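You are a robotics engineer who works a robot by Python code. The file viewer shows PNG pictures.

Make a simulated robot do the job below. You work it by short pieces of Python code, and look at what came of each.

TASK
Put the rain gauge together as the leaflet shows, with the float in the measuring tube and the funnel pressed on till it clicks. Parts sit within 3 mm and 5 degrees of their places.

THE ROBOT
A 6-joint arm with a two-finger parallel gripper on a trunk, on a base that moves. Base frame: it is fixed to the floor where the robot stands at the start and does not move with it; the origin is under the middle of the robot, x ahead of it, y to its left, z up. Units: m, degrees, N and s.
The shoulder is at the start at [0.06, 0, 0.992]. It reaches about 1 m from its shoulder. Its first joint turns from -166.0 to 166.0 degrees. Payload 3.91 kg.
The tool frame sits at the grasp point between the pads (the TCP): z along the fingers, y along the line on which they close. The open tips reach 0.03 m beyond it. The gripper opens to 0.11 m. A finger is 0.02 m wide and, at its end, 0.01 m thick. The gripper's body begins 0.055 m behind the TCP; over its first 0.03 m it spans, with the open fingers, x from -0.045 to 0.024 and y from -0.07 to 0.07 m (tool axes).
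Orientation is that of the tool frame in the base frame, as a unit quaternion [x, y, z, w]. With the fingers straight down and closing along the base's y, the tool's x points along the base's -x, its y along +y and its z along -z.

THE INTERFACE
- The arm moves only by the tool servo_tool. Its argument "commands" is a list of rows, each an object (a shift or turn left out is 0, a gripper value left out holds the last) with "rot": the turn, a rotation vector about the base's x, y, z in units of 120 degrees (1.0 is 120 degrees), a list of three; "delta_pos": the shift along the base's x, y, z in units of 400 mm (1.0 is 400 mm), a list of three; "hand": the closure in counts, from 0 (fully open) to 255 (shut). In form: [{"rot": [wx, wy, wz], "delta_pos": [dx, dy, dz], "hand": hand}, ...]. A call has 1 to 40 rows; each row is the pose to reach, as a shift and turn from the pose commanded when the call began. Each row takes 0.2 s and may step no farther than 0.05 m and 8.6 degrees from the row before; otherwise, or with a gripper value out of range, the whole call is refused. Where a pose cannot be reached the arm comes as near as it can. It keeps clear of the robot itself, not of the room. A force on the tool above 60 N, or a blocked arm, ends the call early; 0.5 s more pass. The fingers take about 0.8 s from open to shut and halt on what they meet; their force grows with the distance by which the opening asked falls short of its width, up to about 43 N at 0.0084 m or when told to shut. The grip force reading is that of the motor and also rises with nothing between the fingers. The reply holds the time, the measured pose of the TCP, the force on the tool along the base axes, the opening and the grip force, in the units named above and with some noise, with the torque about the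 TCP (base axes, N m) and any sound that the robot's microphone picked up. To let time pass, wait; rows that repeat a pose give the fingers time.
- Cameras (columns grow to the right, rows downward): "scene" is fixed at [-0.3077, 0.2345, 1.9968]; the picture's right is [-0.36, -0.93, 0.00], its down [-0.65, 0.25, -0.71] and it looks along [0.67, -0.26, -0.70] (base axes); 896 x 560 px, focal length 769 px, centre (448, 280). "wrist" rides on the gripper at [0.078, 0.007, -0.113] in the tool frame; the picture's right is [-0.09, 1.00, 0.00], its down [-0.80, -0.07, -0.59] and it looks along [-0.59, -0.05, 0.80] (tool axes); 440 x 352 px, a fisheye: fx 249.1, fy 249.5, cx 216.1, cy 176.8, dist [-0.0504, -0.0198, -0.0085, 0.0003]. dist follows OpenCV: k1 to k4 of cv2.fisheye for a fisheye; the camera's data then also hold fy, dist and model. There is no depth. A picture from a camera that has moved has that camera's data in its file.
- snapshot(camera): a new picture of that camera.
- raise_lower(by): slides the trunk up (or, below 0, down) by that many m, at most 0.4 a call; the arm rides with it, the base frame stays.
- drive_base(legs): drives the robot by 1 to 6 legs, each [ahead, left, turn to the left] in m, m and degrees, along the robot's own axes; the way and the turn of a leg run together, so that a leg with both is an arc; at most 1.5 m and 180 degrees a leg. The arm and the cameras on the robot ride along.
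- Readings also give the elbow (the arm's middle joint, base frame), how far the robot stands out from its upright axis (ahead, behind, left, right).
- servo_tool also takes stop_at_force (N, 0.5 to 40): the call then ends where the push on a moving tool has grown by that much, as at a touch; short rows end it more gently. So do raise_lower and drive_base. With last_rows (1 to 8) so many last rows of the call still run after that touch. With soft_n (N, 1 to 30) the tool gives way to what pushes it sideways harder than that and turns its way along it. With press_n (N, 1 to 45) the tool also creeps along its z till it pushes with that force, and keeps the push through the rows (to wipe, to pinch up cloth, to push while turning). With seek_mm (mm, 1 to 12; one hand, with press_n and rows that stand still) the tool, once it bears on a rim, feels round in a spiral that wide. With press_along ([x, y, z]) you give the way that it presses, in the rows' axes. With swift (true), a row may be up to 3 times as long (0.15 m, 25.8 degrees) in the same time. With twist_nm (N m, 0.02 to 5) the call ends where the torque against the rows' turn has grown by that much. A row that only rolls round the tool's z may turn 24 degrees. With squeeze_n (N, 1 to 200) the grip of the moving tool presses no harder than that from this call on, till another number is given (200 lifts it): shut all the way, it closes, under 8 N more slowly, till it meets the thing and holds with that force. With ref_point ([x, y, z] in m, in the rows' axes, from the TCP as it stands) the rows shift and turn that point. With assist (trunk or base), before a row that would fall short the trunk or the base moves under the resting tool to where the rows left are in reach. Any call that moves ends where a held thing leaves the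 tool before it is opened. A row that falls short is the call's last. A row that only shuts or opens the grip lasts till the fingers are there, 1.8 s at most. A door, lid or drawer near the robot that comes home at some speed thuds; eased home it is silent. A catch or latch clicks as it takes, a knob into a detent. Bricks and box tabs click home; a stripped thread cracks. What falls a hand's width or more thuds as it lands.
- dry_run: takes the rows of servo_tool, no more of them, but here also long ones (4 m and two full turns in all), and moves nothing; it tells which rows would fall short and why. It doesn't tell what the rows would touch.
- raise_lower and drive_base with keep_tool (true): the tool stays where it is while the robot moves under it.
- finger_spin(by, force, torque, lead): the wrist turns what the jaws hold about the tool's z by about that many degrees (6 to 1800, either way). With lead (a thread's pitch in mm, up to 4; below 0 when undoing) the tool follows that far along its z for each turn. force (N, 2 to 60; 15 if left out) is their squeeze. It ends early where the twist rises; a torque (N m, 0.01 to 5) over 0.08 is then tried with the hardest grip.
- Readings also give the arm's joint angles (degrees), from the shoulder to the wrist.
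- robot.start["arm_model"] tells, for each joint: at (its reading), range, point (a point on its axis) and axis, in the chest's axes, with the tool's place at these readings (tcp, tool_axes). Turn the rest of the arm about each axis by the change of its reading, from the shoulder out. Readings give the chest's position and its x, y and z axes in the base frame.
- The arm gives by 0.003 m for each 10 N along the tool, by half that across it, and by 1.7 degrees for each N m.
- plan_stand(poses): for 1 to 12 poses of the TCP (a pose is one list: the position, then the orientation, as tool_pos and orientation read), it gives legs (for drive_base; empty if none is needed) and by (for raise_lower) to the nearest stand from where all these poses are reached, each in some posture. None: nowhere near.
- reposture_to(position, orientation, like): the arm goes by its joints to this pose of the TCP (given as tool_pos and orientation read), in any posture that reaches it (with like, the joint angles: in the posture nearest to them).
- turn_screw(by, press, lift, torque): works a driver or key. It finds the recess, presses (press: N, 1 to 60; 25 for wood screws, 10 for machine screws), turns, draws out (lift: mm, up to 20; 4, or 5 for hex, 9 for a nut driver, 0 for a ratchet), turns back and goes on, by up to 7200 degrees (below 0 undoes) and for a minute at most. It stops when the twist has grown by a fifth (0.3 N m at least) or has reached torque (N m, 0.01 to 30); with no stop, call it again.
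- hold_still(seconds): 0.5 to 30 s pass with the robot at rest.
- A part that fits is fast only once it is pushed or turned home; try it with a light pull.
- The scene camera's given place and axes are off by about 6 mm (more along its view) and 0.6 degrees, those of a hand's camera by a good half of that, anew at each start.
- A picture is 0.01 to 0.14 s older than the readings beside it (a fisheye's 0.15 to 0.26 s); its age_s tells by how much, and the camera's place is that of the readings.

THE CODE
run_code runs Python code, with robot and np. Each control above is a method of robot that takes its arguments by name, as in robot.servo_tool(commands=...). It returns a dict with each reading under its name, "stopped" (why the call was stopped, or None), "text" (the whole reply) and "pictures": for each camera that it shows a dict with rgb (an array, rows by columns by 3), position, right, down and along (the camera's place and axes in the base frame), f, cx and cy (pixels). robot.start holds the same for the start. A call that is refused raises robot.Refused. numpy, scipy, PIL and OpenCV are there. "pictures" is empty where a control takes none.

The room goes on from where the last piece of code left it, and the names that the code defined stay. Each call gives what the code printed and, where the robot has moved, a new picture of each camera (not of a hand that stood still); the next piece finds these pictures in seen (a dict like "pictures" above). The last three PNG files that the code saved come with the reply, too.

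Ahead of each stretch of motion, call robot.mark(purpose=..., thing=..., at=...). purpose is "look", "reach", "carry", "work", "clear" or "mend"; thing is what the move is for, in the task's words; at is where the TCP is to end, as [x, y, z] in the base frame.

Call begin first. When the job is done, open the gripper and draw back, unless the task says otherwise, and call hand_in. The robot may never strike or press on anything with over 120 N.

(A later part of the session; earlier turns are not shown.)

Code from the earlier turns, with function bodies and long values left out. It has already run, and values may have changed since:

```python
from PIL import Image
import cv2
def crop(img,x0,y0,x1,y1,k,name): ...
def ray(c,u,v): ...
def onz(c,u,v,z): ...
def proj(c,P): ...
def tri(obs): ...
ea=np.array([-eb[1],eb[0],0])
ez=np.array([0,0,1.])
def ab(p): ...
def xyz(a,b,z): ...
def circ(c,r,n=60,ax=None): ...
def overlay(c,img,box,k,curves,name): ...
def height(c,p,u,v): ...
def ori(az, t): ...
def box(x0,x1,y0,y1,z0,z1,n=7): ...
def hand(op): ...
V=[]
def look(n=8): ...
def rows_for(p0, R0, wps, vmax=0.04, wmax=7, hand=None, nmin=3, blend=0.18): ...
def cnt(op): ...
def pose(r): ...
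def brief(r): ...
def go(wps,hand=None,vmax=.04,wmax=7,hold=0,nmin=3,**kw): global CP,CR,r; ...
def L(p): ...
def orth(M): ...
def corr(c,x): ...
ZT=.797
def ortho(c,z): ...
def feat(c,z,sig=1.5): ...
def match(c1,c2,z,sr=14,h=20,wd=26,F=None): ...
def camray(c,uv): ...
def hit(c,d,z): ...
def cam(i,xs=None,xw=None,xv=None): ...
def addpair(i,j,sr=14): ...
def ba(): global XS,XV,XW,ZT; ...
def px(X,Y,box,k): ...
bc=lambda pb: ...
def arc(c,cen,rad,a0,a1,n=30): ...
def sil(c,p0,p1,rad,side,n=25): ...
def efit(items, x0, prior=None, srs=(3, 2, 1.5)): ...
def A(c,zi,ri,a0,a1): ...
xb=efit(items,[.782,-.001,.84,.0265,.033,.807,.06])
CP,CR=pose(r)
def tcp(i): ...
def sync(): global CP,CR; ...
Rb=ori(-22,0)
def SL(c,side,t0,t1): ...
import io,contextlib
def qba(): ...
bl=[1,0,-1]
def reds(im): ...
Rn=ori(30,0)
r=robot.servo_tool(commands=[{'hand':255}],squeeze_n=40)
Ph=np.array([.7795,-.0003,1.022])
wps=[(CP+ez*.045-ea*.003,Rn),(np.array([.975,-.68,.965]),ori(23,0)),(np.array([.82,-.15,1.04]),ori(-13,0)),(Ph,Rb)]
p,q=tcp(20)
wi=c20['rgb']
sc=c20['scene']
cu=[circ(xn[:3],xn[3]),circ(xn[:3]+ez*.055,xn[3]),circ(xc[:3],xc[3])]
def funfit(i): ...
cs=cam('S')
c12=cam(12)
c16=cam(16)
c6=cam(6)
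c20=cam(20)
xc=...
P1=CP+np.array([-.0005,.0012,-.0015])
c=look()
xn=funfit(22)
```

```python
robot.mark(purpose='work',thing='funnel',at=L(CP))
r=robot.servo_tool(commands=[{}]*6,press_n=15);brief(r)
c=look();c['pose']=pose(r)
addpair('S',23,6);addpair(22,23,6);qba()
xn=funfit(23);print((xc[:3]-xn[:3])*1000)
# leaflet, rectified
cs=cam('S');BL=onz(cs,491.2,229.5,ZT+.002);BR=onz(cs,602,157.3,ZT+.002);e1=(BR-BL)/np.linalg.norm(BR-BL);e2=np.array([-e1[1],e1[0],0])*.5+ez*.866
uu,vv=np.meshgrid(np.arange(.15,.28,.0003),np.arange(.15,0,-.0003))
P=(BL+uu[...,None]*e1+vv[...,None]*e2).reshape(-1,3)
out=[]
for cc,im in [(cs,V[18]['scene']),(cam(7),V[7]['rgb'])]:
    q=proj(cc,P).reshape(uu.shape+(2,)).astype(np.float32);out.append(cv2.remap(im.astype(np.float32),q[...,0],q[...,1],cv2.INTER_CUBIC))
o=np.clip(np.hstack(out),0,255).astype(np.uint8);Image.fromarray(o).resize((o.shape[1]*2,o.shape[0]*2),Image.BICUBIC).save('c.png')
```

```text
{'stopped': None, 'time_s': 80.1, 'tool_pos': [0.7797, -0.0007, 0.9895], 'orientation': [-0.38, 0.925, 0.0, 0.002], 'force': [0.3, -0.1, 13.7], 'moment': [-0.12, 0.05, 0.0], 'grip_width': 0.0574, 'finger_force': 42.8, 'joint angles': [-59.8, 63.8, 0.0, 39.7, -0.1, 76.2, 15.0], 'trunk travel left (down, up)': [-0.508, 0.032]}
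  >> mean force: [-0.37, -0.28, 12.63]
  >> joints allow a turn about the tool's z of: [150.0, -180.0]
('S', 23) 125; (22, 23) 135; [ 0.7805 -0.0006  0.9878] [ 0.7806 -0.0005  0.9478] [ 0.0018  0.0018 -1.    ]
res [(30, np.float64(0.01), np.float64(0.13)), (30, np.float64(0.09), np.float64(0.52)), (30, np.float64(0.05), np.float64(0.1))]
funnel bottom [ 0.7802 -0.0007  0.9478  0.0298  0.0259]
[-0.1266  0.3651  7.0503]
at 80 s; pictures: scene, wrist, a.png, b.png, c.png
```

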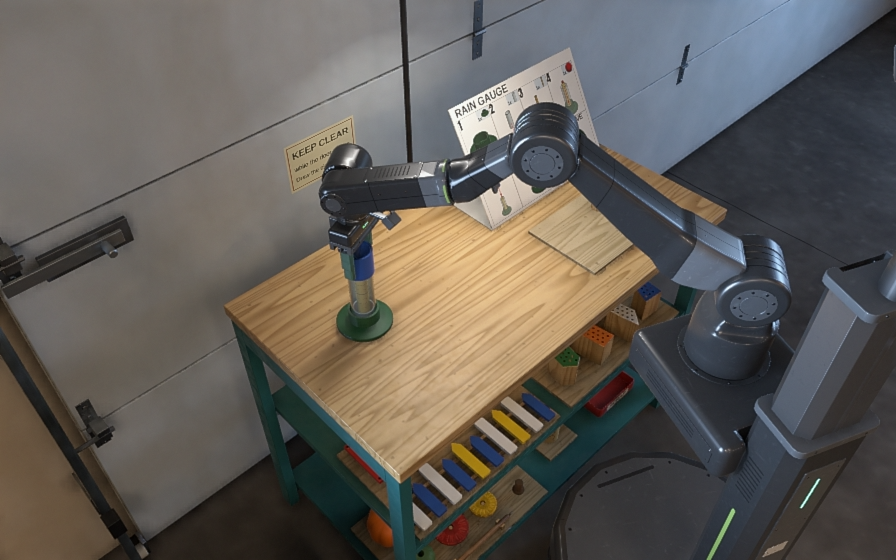

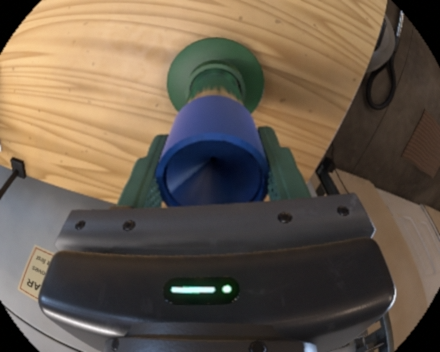

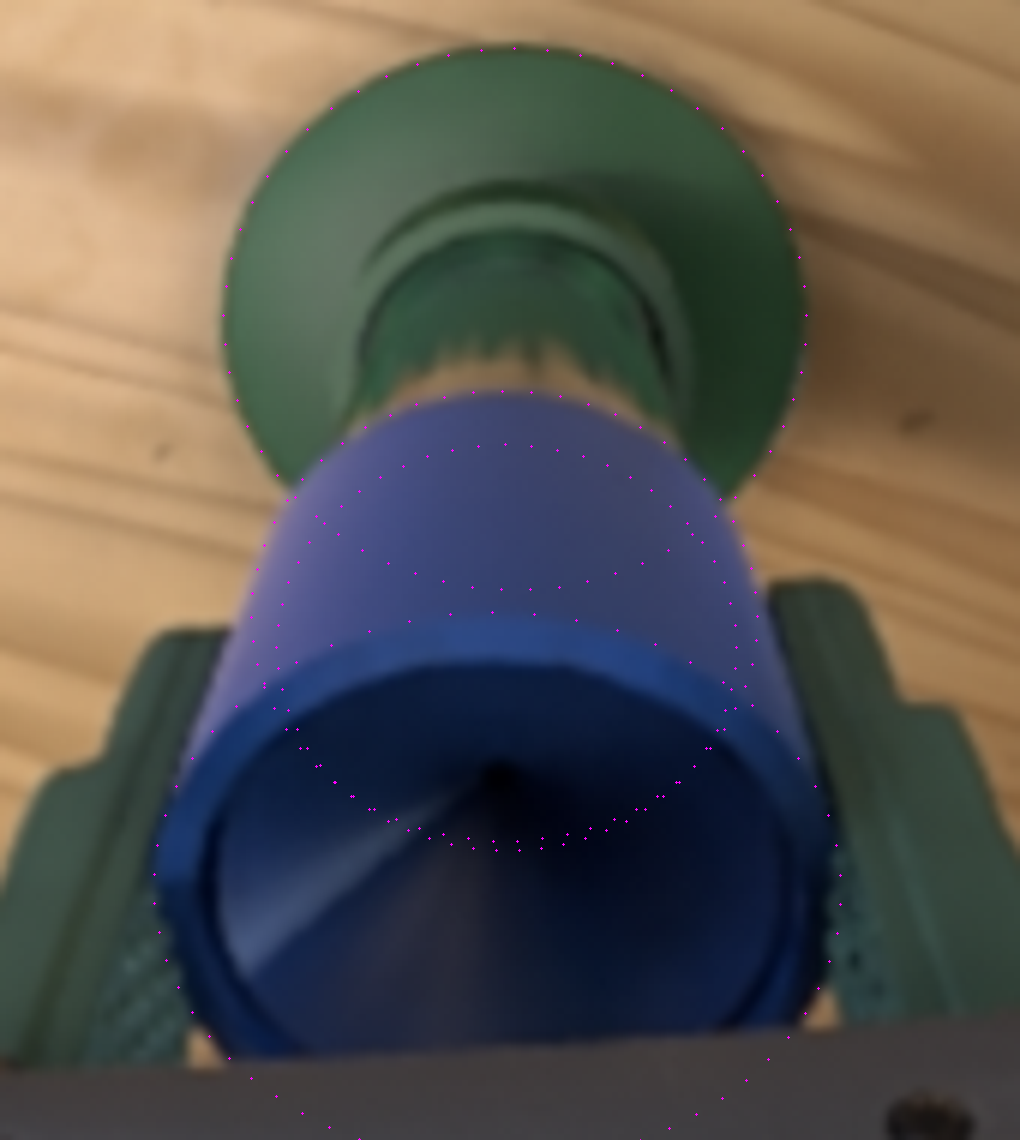

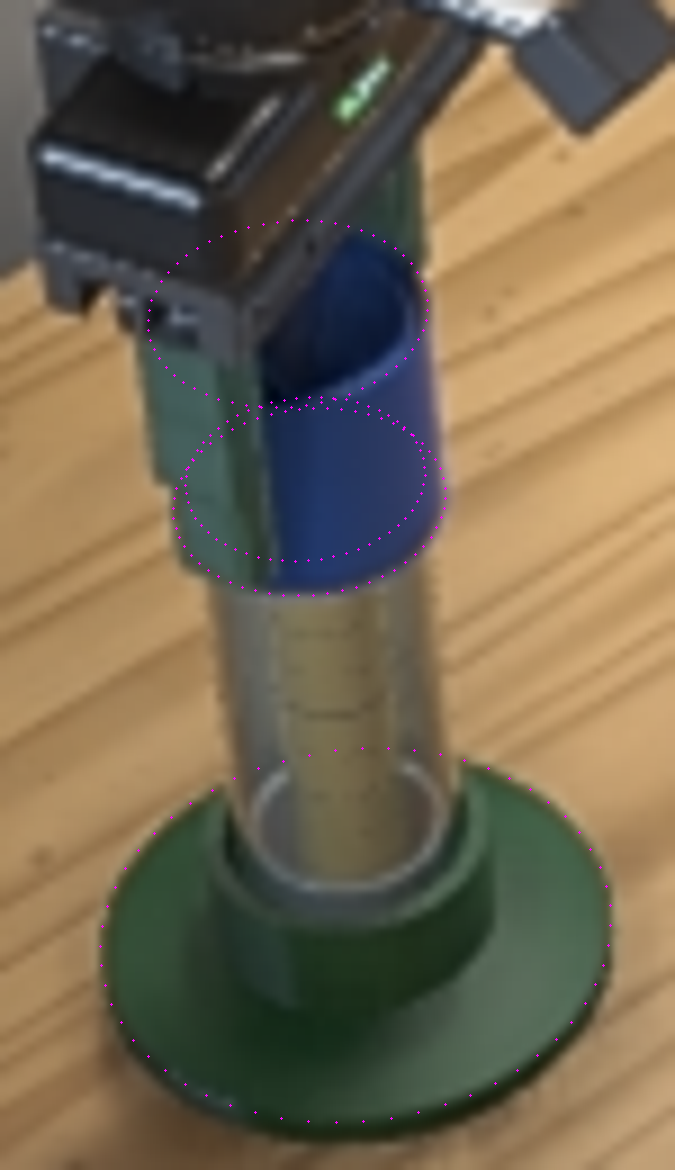

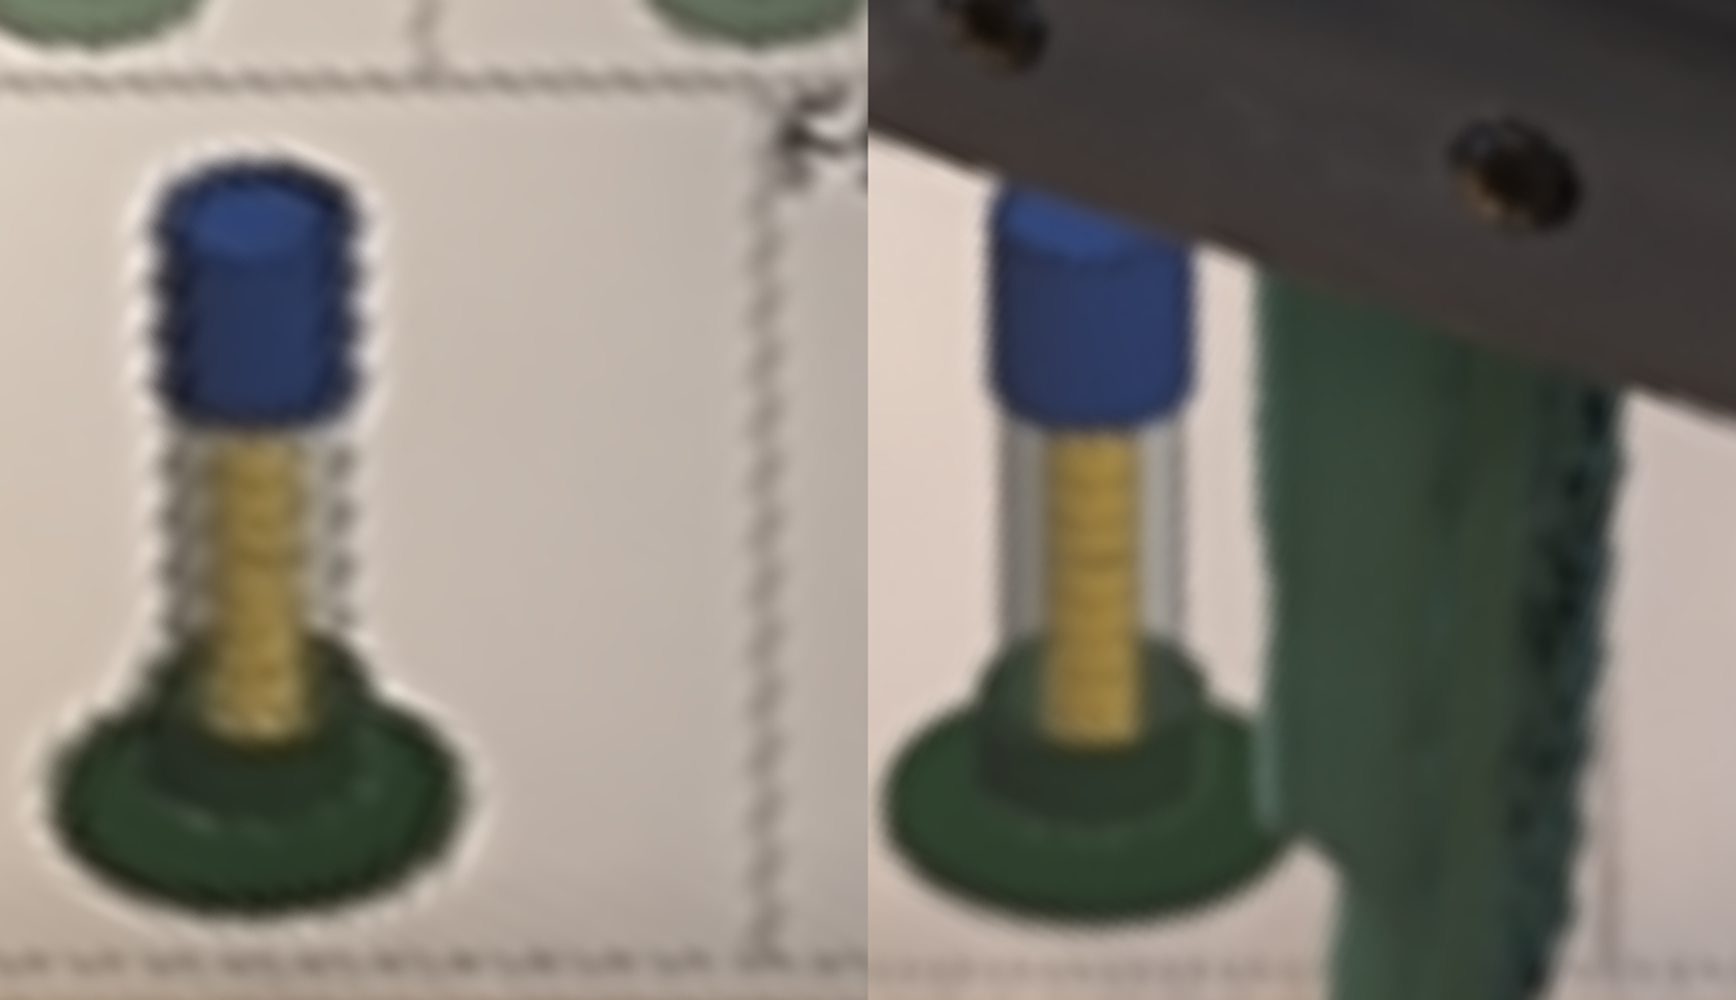

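```python
robot.mark(purpose='work',thing='funnel',at=[.780,-.0006,.992])
r=robot.servo_tool(commands=[{'delta_pos':[0,0,z/.4]} for z in [.0025,.005,.0075,.0075,.0075,.0075]]);brief(r)
c=look();c['pose']=pose(r);print(tcp(24)[0])
cs=cam('S')
for i in (18,23,24):
    print(i,efit([(cs,V[i]['scene'],lambda x,dr:arc(cs,np.array([.780,x[0],x[1]]),.0214+dr,-110,110),('r',[0,0,1]))],[0,.846]))
Image.fromarray(np.hstack([np.array(Image.fromarray(v['scene'].astype(np.uint8)).crop((335,245,395,345)).resize((600,1000),Image.BICUBIC)) for v in (V[23],V[24])])).save('b.png')
```

```text
{'stopped': None, 'time_s': 81.3, 'tool_pos': [0.7796, 0.0002, 0.9885], 'orientation': [-0.38, 0.925, 0.001, 0.001], 'force': [1.7, 0.3, 0.2], 'moment': [-0.05, -0.06, 0.01], 'grip_width': 0.0574, 'finger_force': 42.6, 'joint angles': [-59.9, 63.7, 0.0, 39.8, 0.0, 76.3, 15.0], 'trunk travel left (down, up)': [-0.508, 0.032]}
  >> mean force: [0.74, -0.57, 0.45]
  >> joints allow a turn about the tool's z of: [150.0, -180.0]
[ 0.7802 -0.0007  0.9898]
res [(30, np.float64(-0.01), np.float64(0.11))]
18 [-0.0009  0.8461]
res [(30, np.float64(-0.01), np.float64(0.12))]
23 [-0.0009  0.8464]
res [(30, np.float64(-0.04), np.float64(0.24))]
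24 [-0.0007  0.8463]
at 81 s; pictures: scene, wrist, b.png
```

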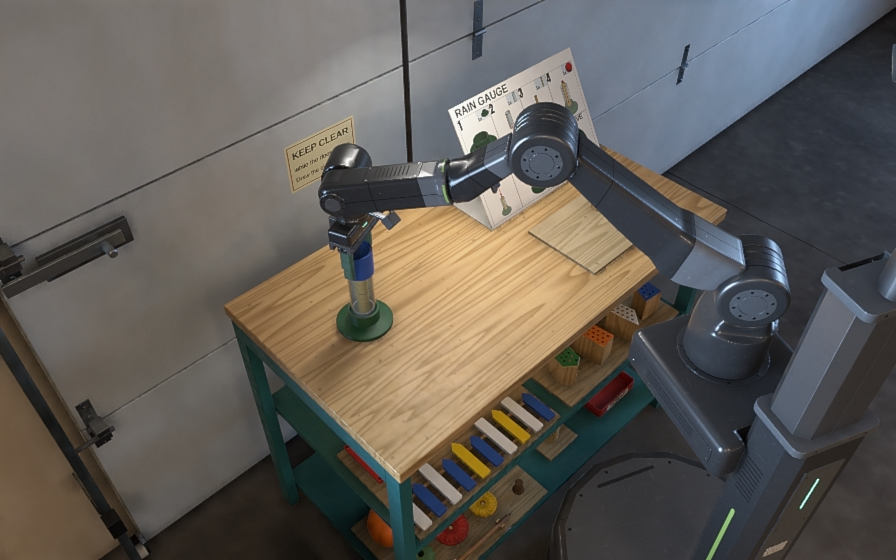

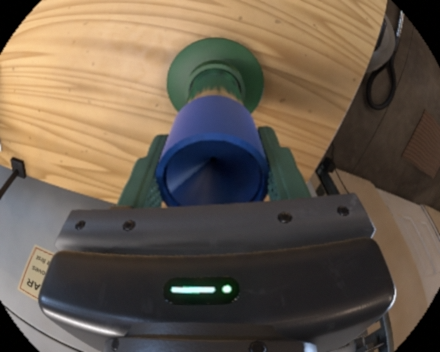

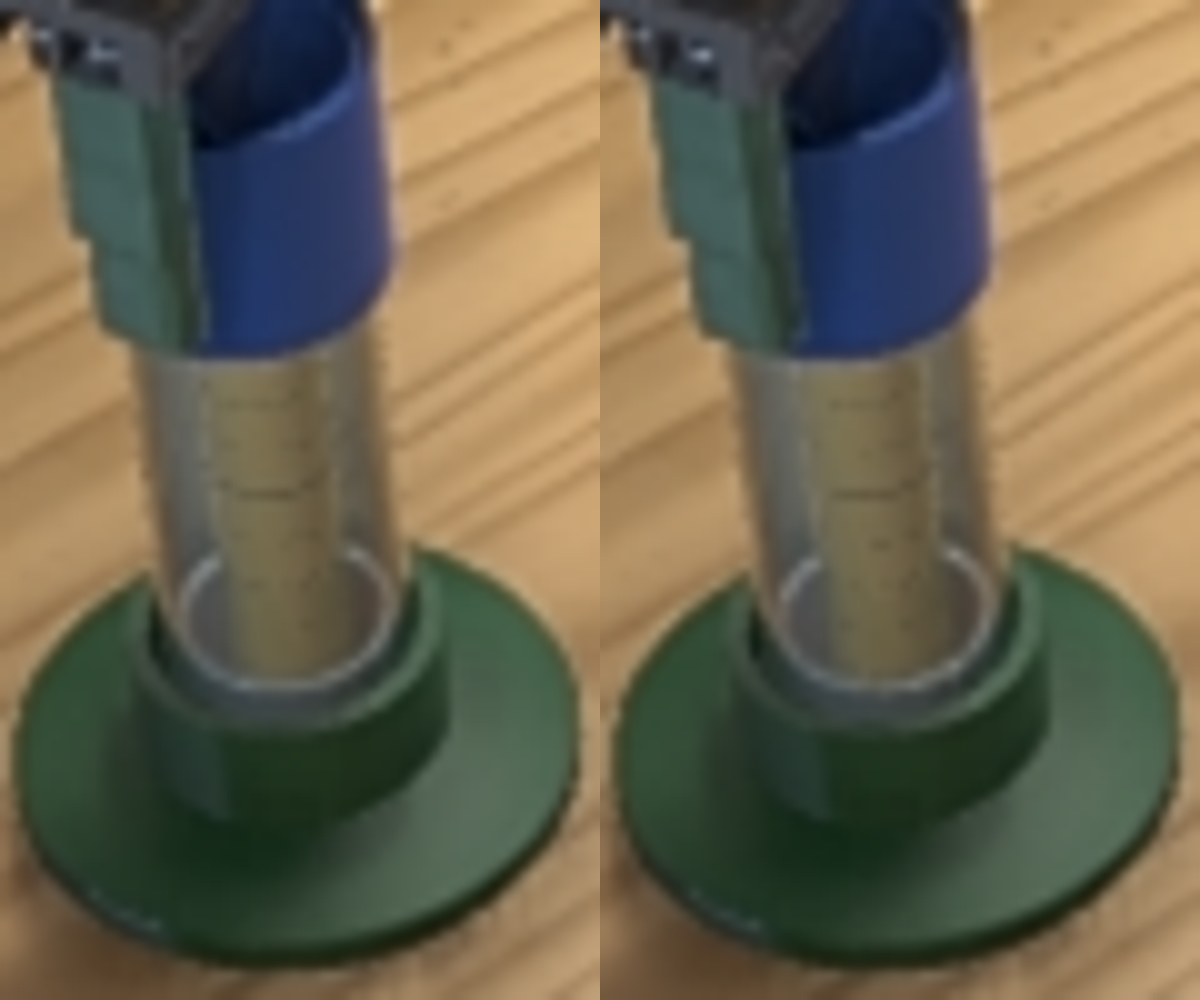

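```python
r=robot.servo_tool(commands=[{'delta_pos':[0,0,z/.4]} for z in [.002,.0042,.0042,.0042,.0042]]);brief(r)
c=look();c['pose']=pose(r);print(tcp(25)[0])
def hts(i):
    with contextlib.redirect_stdout(io.StringIO()):
        a=efit([(cs,V[i]['scene'],lambda x,dr:arc(cs,np.array([.780,x[0],x[1]]),.0214+dr,-110,110),('r',[0,0,1]))],[0,.847])
        b=efit([(cs,V[i]['scene'],lambda x,dr:arc(cs,np.array([.780,x[0],x[1]]),.0298+dr,-20,75),bl)],[0,.949])
        d=efit([(cs,V[i]['scene'],lambda x,dr:arc(cs,np.array([.780,x[0],x[1]]),.0593+dr,-80,80),[1,0,0])],[0,.803])
    print(i,'tube ring',a,'funnel',b,'base',d)
for i in (23,24,25): hts(i)
Image.fromarray(np.hstack([np.array(Image.fromarray(v['scene'].astype(np.uint8)).crop((335,245,395,345)).resize((600,1000),Image.BICUBIC)) for v in (V[24],V[25])])).save('b.png')
```

```text
{'stopped': None, 'time_s': 82.4, 'tool_pos': [0.78, -0.0007, 0.9918], 'orientation': [-0.38, 0.925, 0.001, 0.0], 'force': [-1.1, 0.7, -1.8], 'moment': [0.0, 0.01, 0.01], 'grip_width': 0.0574, 'finger_force': 43.3, 'joint angles': [-59.8, 63.4, 0.0, 39.8, 0.1, 76.5, 14.9], 'trunk travel left (down, up)': [-0.508, 0.032]}
  >> mean force: [0.21, -0.27, -1.87]
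  >> joints allow a turn about the tool's z of: [150.0, -180.0]
[ 0.7794 -0.0005  0.9917]
23 tube ring [-0.0009  0.8463] funnel [-0.0008  0.9482] base [-0.0001  0.802 ]
24 tube ring [-0.0007  0.8463] funnel [-0.0004  0.9483] base [-0.      0.8021]
25 tube ring [-0.0006  0.8492] funnel [-0.0003  0.9518] base [-0.      0.8021]
at 82 s; pictures: scene, wrist, b.png
```

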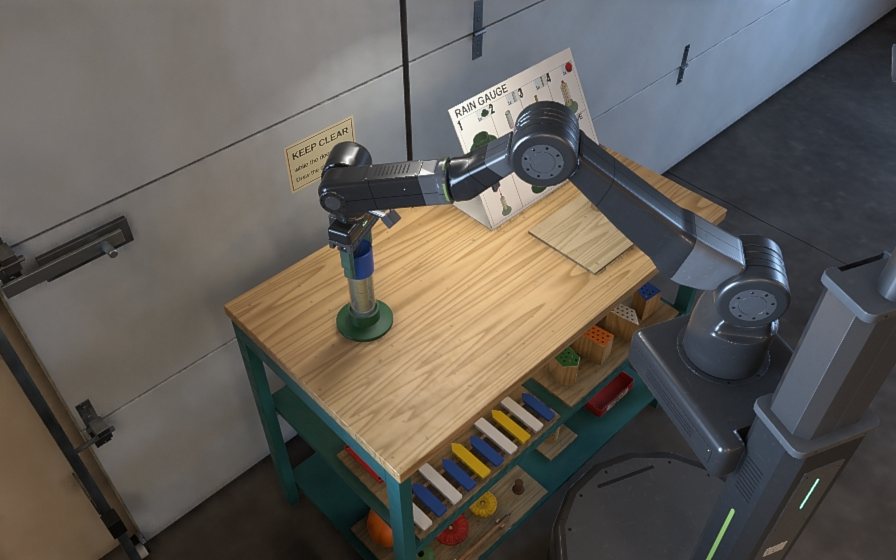

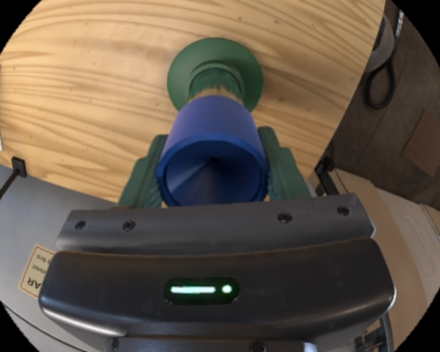

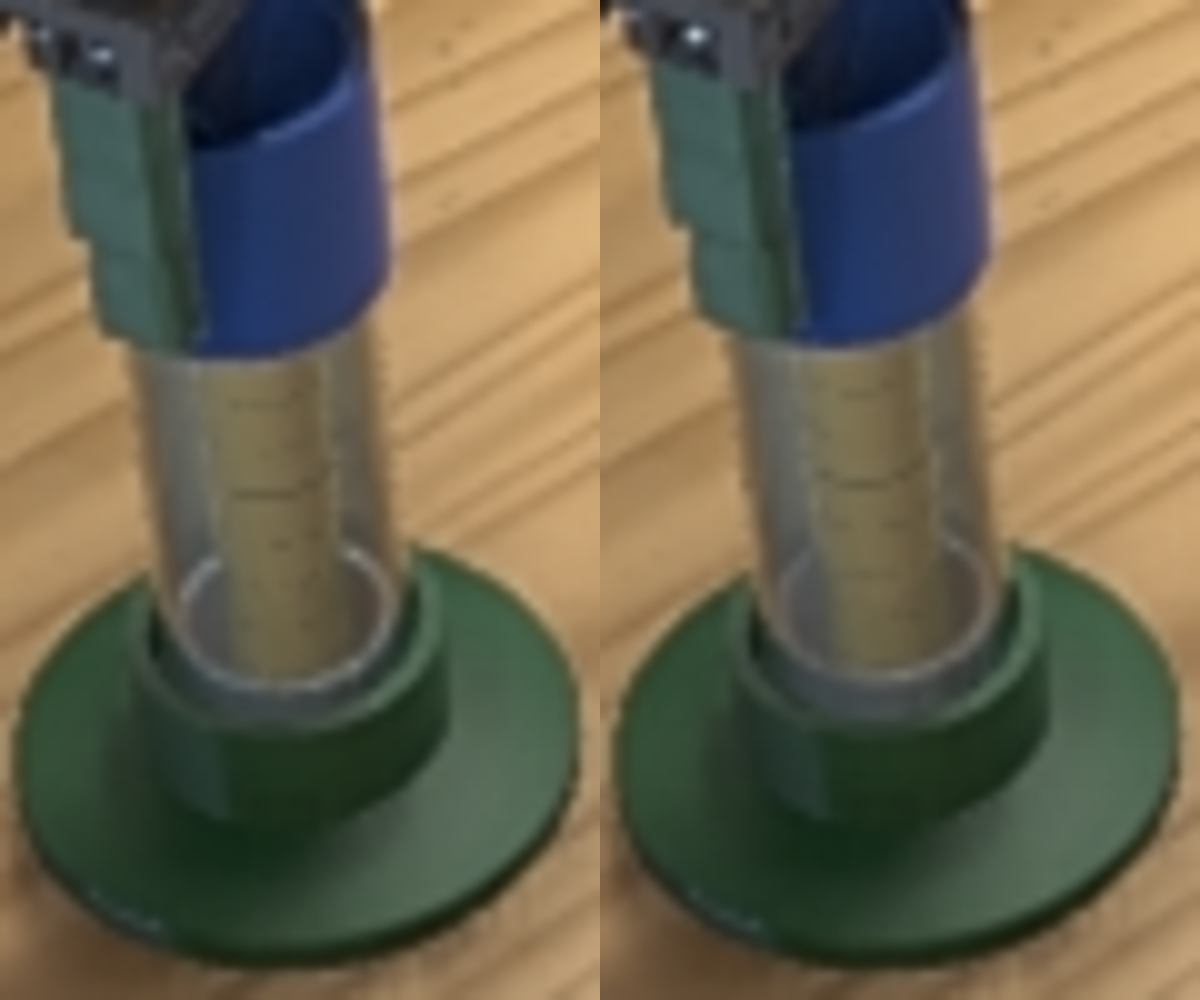

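```python
robot.mark(purpose='work',thing='funnel',at=[.780,-.0006,.988])
r=robot.servo_tool(commands=[{'delta_pos':[0,0,-z/.4]} for z in [.002,.004,.006,.008]],stop_at_force=6);brief(r)
c=look();c['pose']=pose(r);hts(26)
```

```text
{'stopped': "stopped in row 4: the force on the tool changed by as much as was asked; the commanded pose now lies on the row's line, as far along as the tool got", 'time_s': 84.1, 'tool_pos': [0.7806, -0.0006, 0.9879], 'orientation': [-0.38, 0.925, 0.001, -0.001], 'force': [-0.1, -0.1, 0.4], 'moment': [0.02, 0.02, 0.0], 'grip_width': 0.0574, 'finger_force': 42.6, 'joint angles': [-59.8, 63.7, 0.0, 39.8, 0.1, 76.3, 14.9], 'trunk travel left (down, up)': [-0.508, 0.032]}
  >> joints allow a turn about the tool's z of: [150.0, -180.0]
  >> stopped in row 4: the force on the tool changed by as much as was asked; the commanded pose now lies on the row's line, as far along as the tool got
26 tube ring [-0.0009  0.8463] funnel [-0.0006  0.9485] base [-0.0001  0.8021]
at 84 s; pictures: scene, wrist
```

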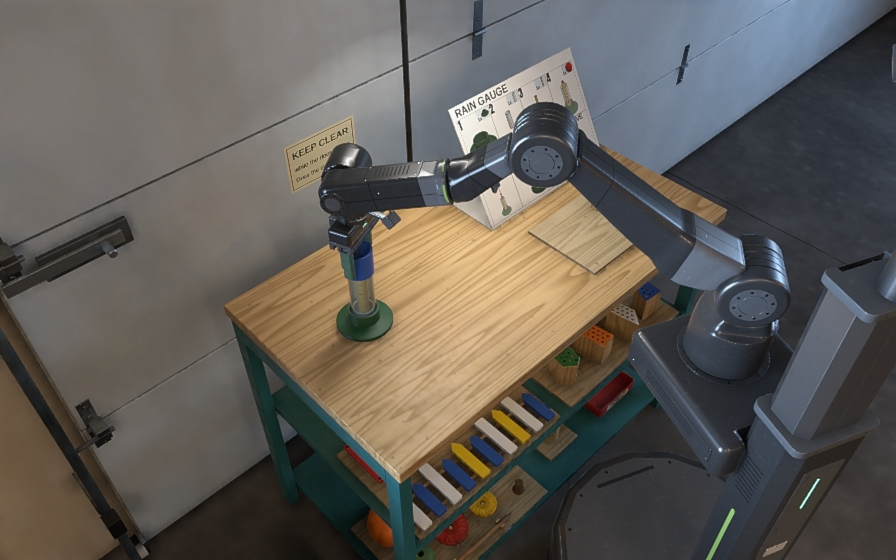

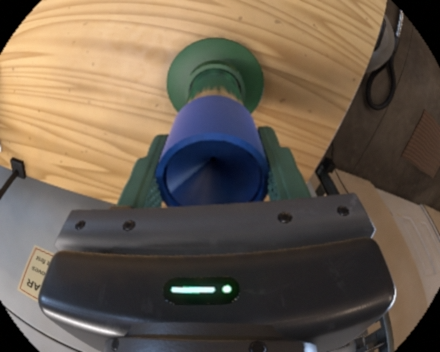

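```python
sync();Pe=np.array([.72,-.14,1.12])
robot.mark(purpose='clear',thing='funnel',at=L(Pe))
r=robot.servo_tool(commands=[{'hand':0}],squeeze_n=200);brief(r)
assert r['grip_width']>.08
go([(CP+ez*.075,Rb),(Pe,Rb)],vmax=.035)
c=look(24);c['pose']=pose(r);hts(27)
xt=efit([(cs,c['scene'],lambda x,dr:arc(cs,np.array([.780,x[0],x[1]]),.0298+dr,100,260),bl)],[0,1.004]);print('funnel top',xt)
crop(c['scene'],320,220,405,348,9,'a.png')
a,b=V[13]['scene'],c['scene']
g=a[350:400,330:420].mean((0,1))/b[350:400,330:420].mean((0,1))
crop(np.clip(128+8*(b*g-a),0,255),335,245,395,345,10,'b.png')
```

```text
{'stopped': None, 'time_s': 85.2, 'tool_pos': [0.7803, -0.0003, 0.9876], 'orientation': [-0.38, 0.925, 0.001, -0.001], 'force': [-0.8, 0.4, 0.5], 'moment': [0.0, 0.0, -0.03], 'grip_width': 0.1099, 'finger_force': 0.1, 'joint angles': [-59.8, 63.7, 0.0, 39.8, 0.1, 76.2, 14.9], 'trunk travel left (down, up)': [-0.508, 0.032]}
  >> mean force: [-0.15, 0.06, 0.01]
  >> joints allow a turn about the tool's z of: [150.0, -180.0]
{'stopped': None, 'time_s': 87.7, 'tool_pos': [0.718, -0.1388, 1.121], 'orientation': [-0.38, 0.925, 0.001, 0.0], 'force': [0.0, -0.5, -0.6], 'moment': [0.01, 0.04, 0.02], 'grip_width': 0.1099, 'finger_force': 0.0, 'joint angles': [-58.0, 36.8, 0.0, 67.8, 0.1, 75.1, 13.1], 'trunk travel left (down, up)': [-0.508, 0.032]}
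  >> joints allow a turn about the tool's z of: [160.0, -180.0]
err mm [-2.   1.2  1. ] deg [ 0.106   0.0436 -0.0761]
27 tube ring [-0.0008  0.8462] funnel [-0.0005  0.9483] base [-0.0001  0.8021]
res [(30, np.float64(0.04), np.float64(0.14))]
funnel top [-0.0006  1.0028]
at 88 s; pictures: scene, wrist, a.png, b.png
```

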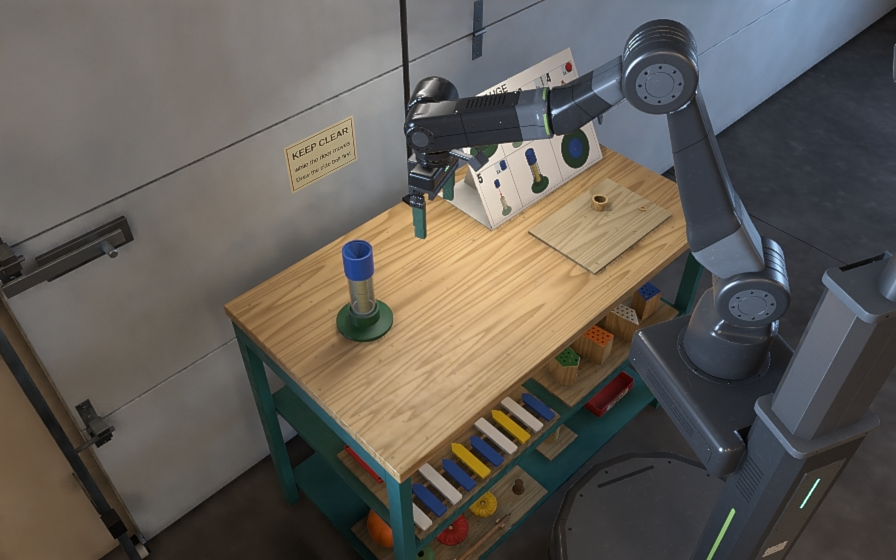

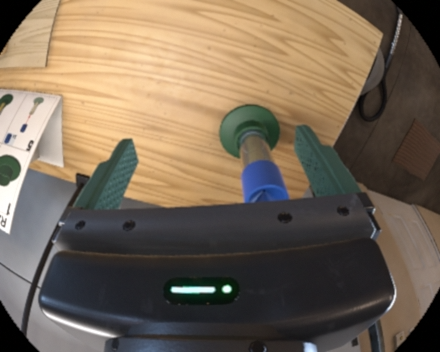

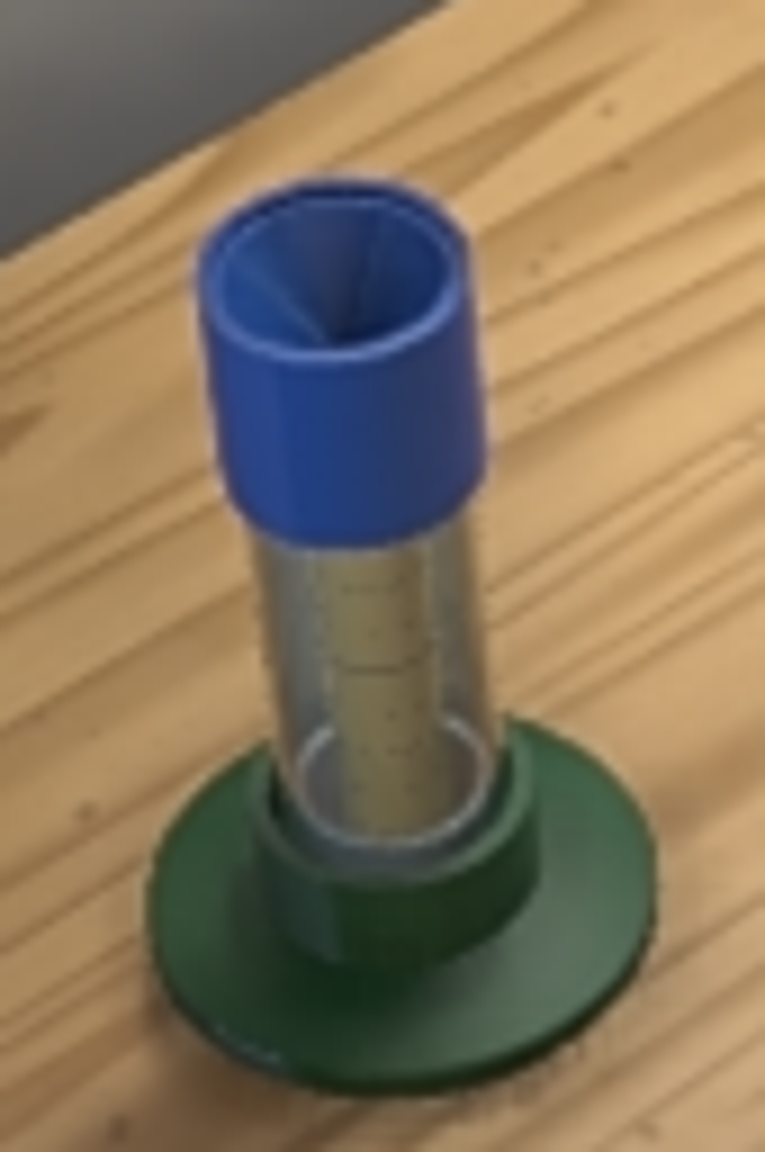

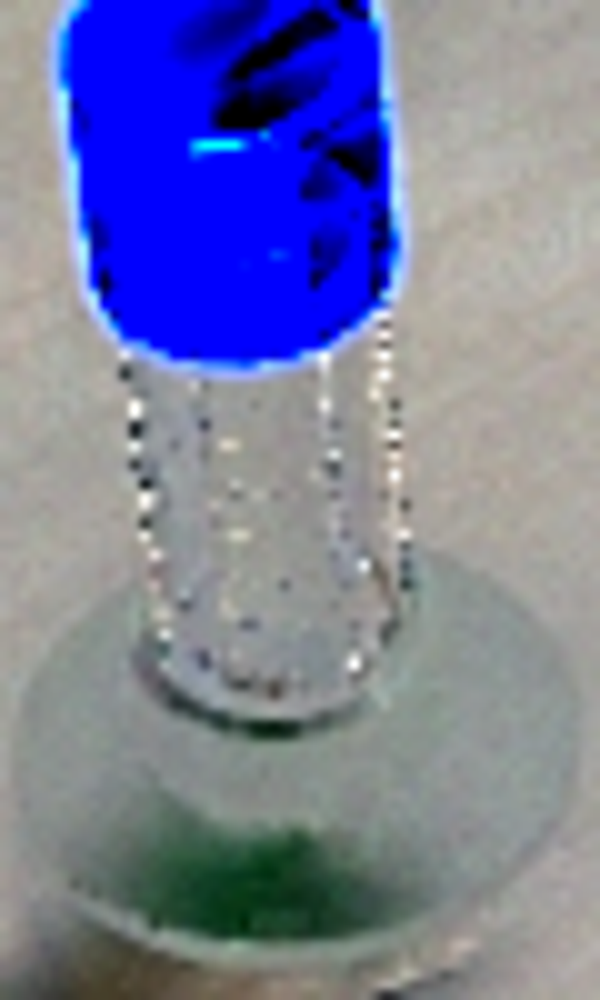

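Request:
hand_in()

```text
Handed in.
```

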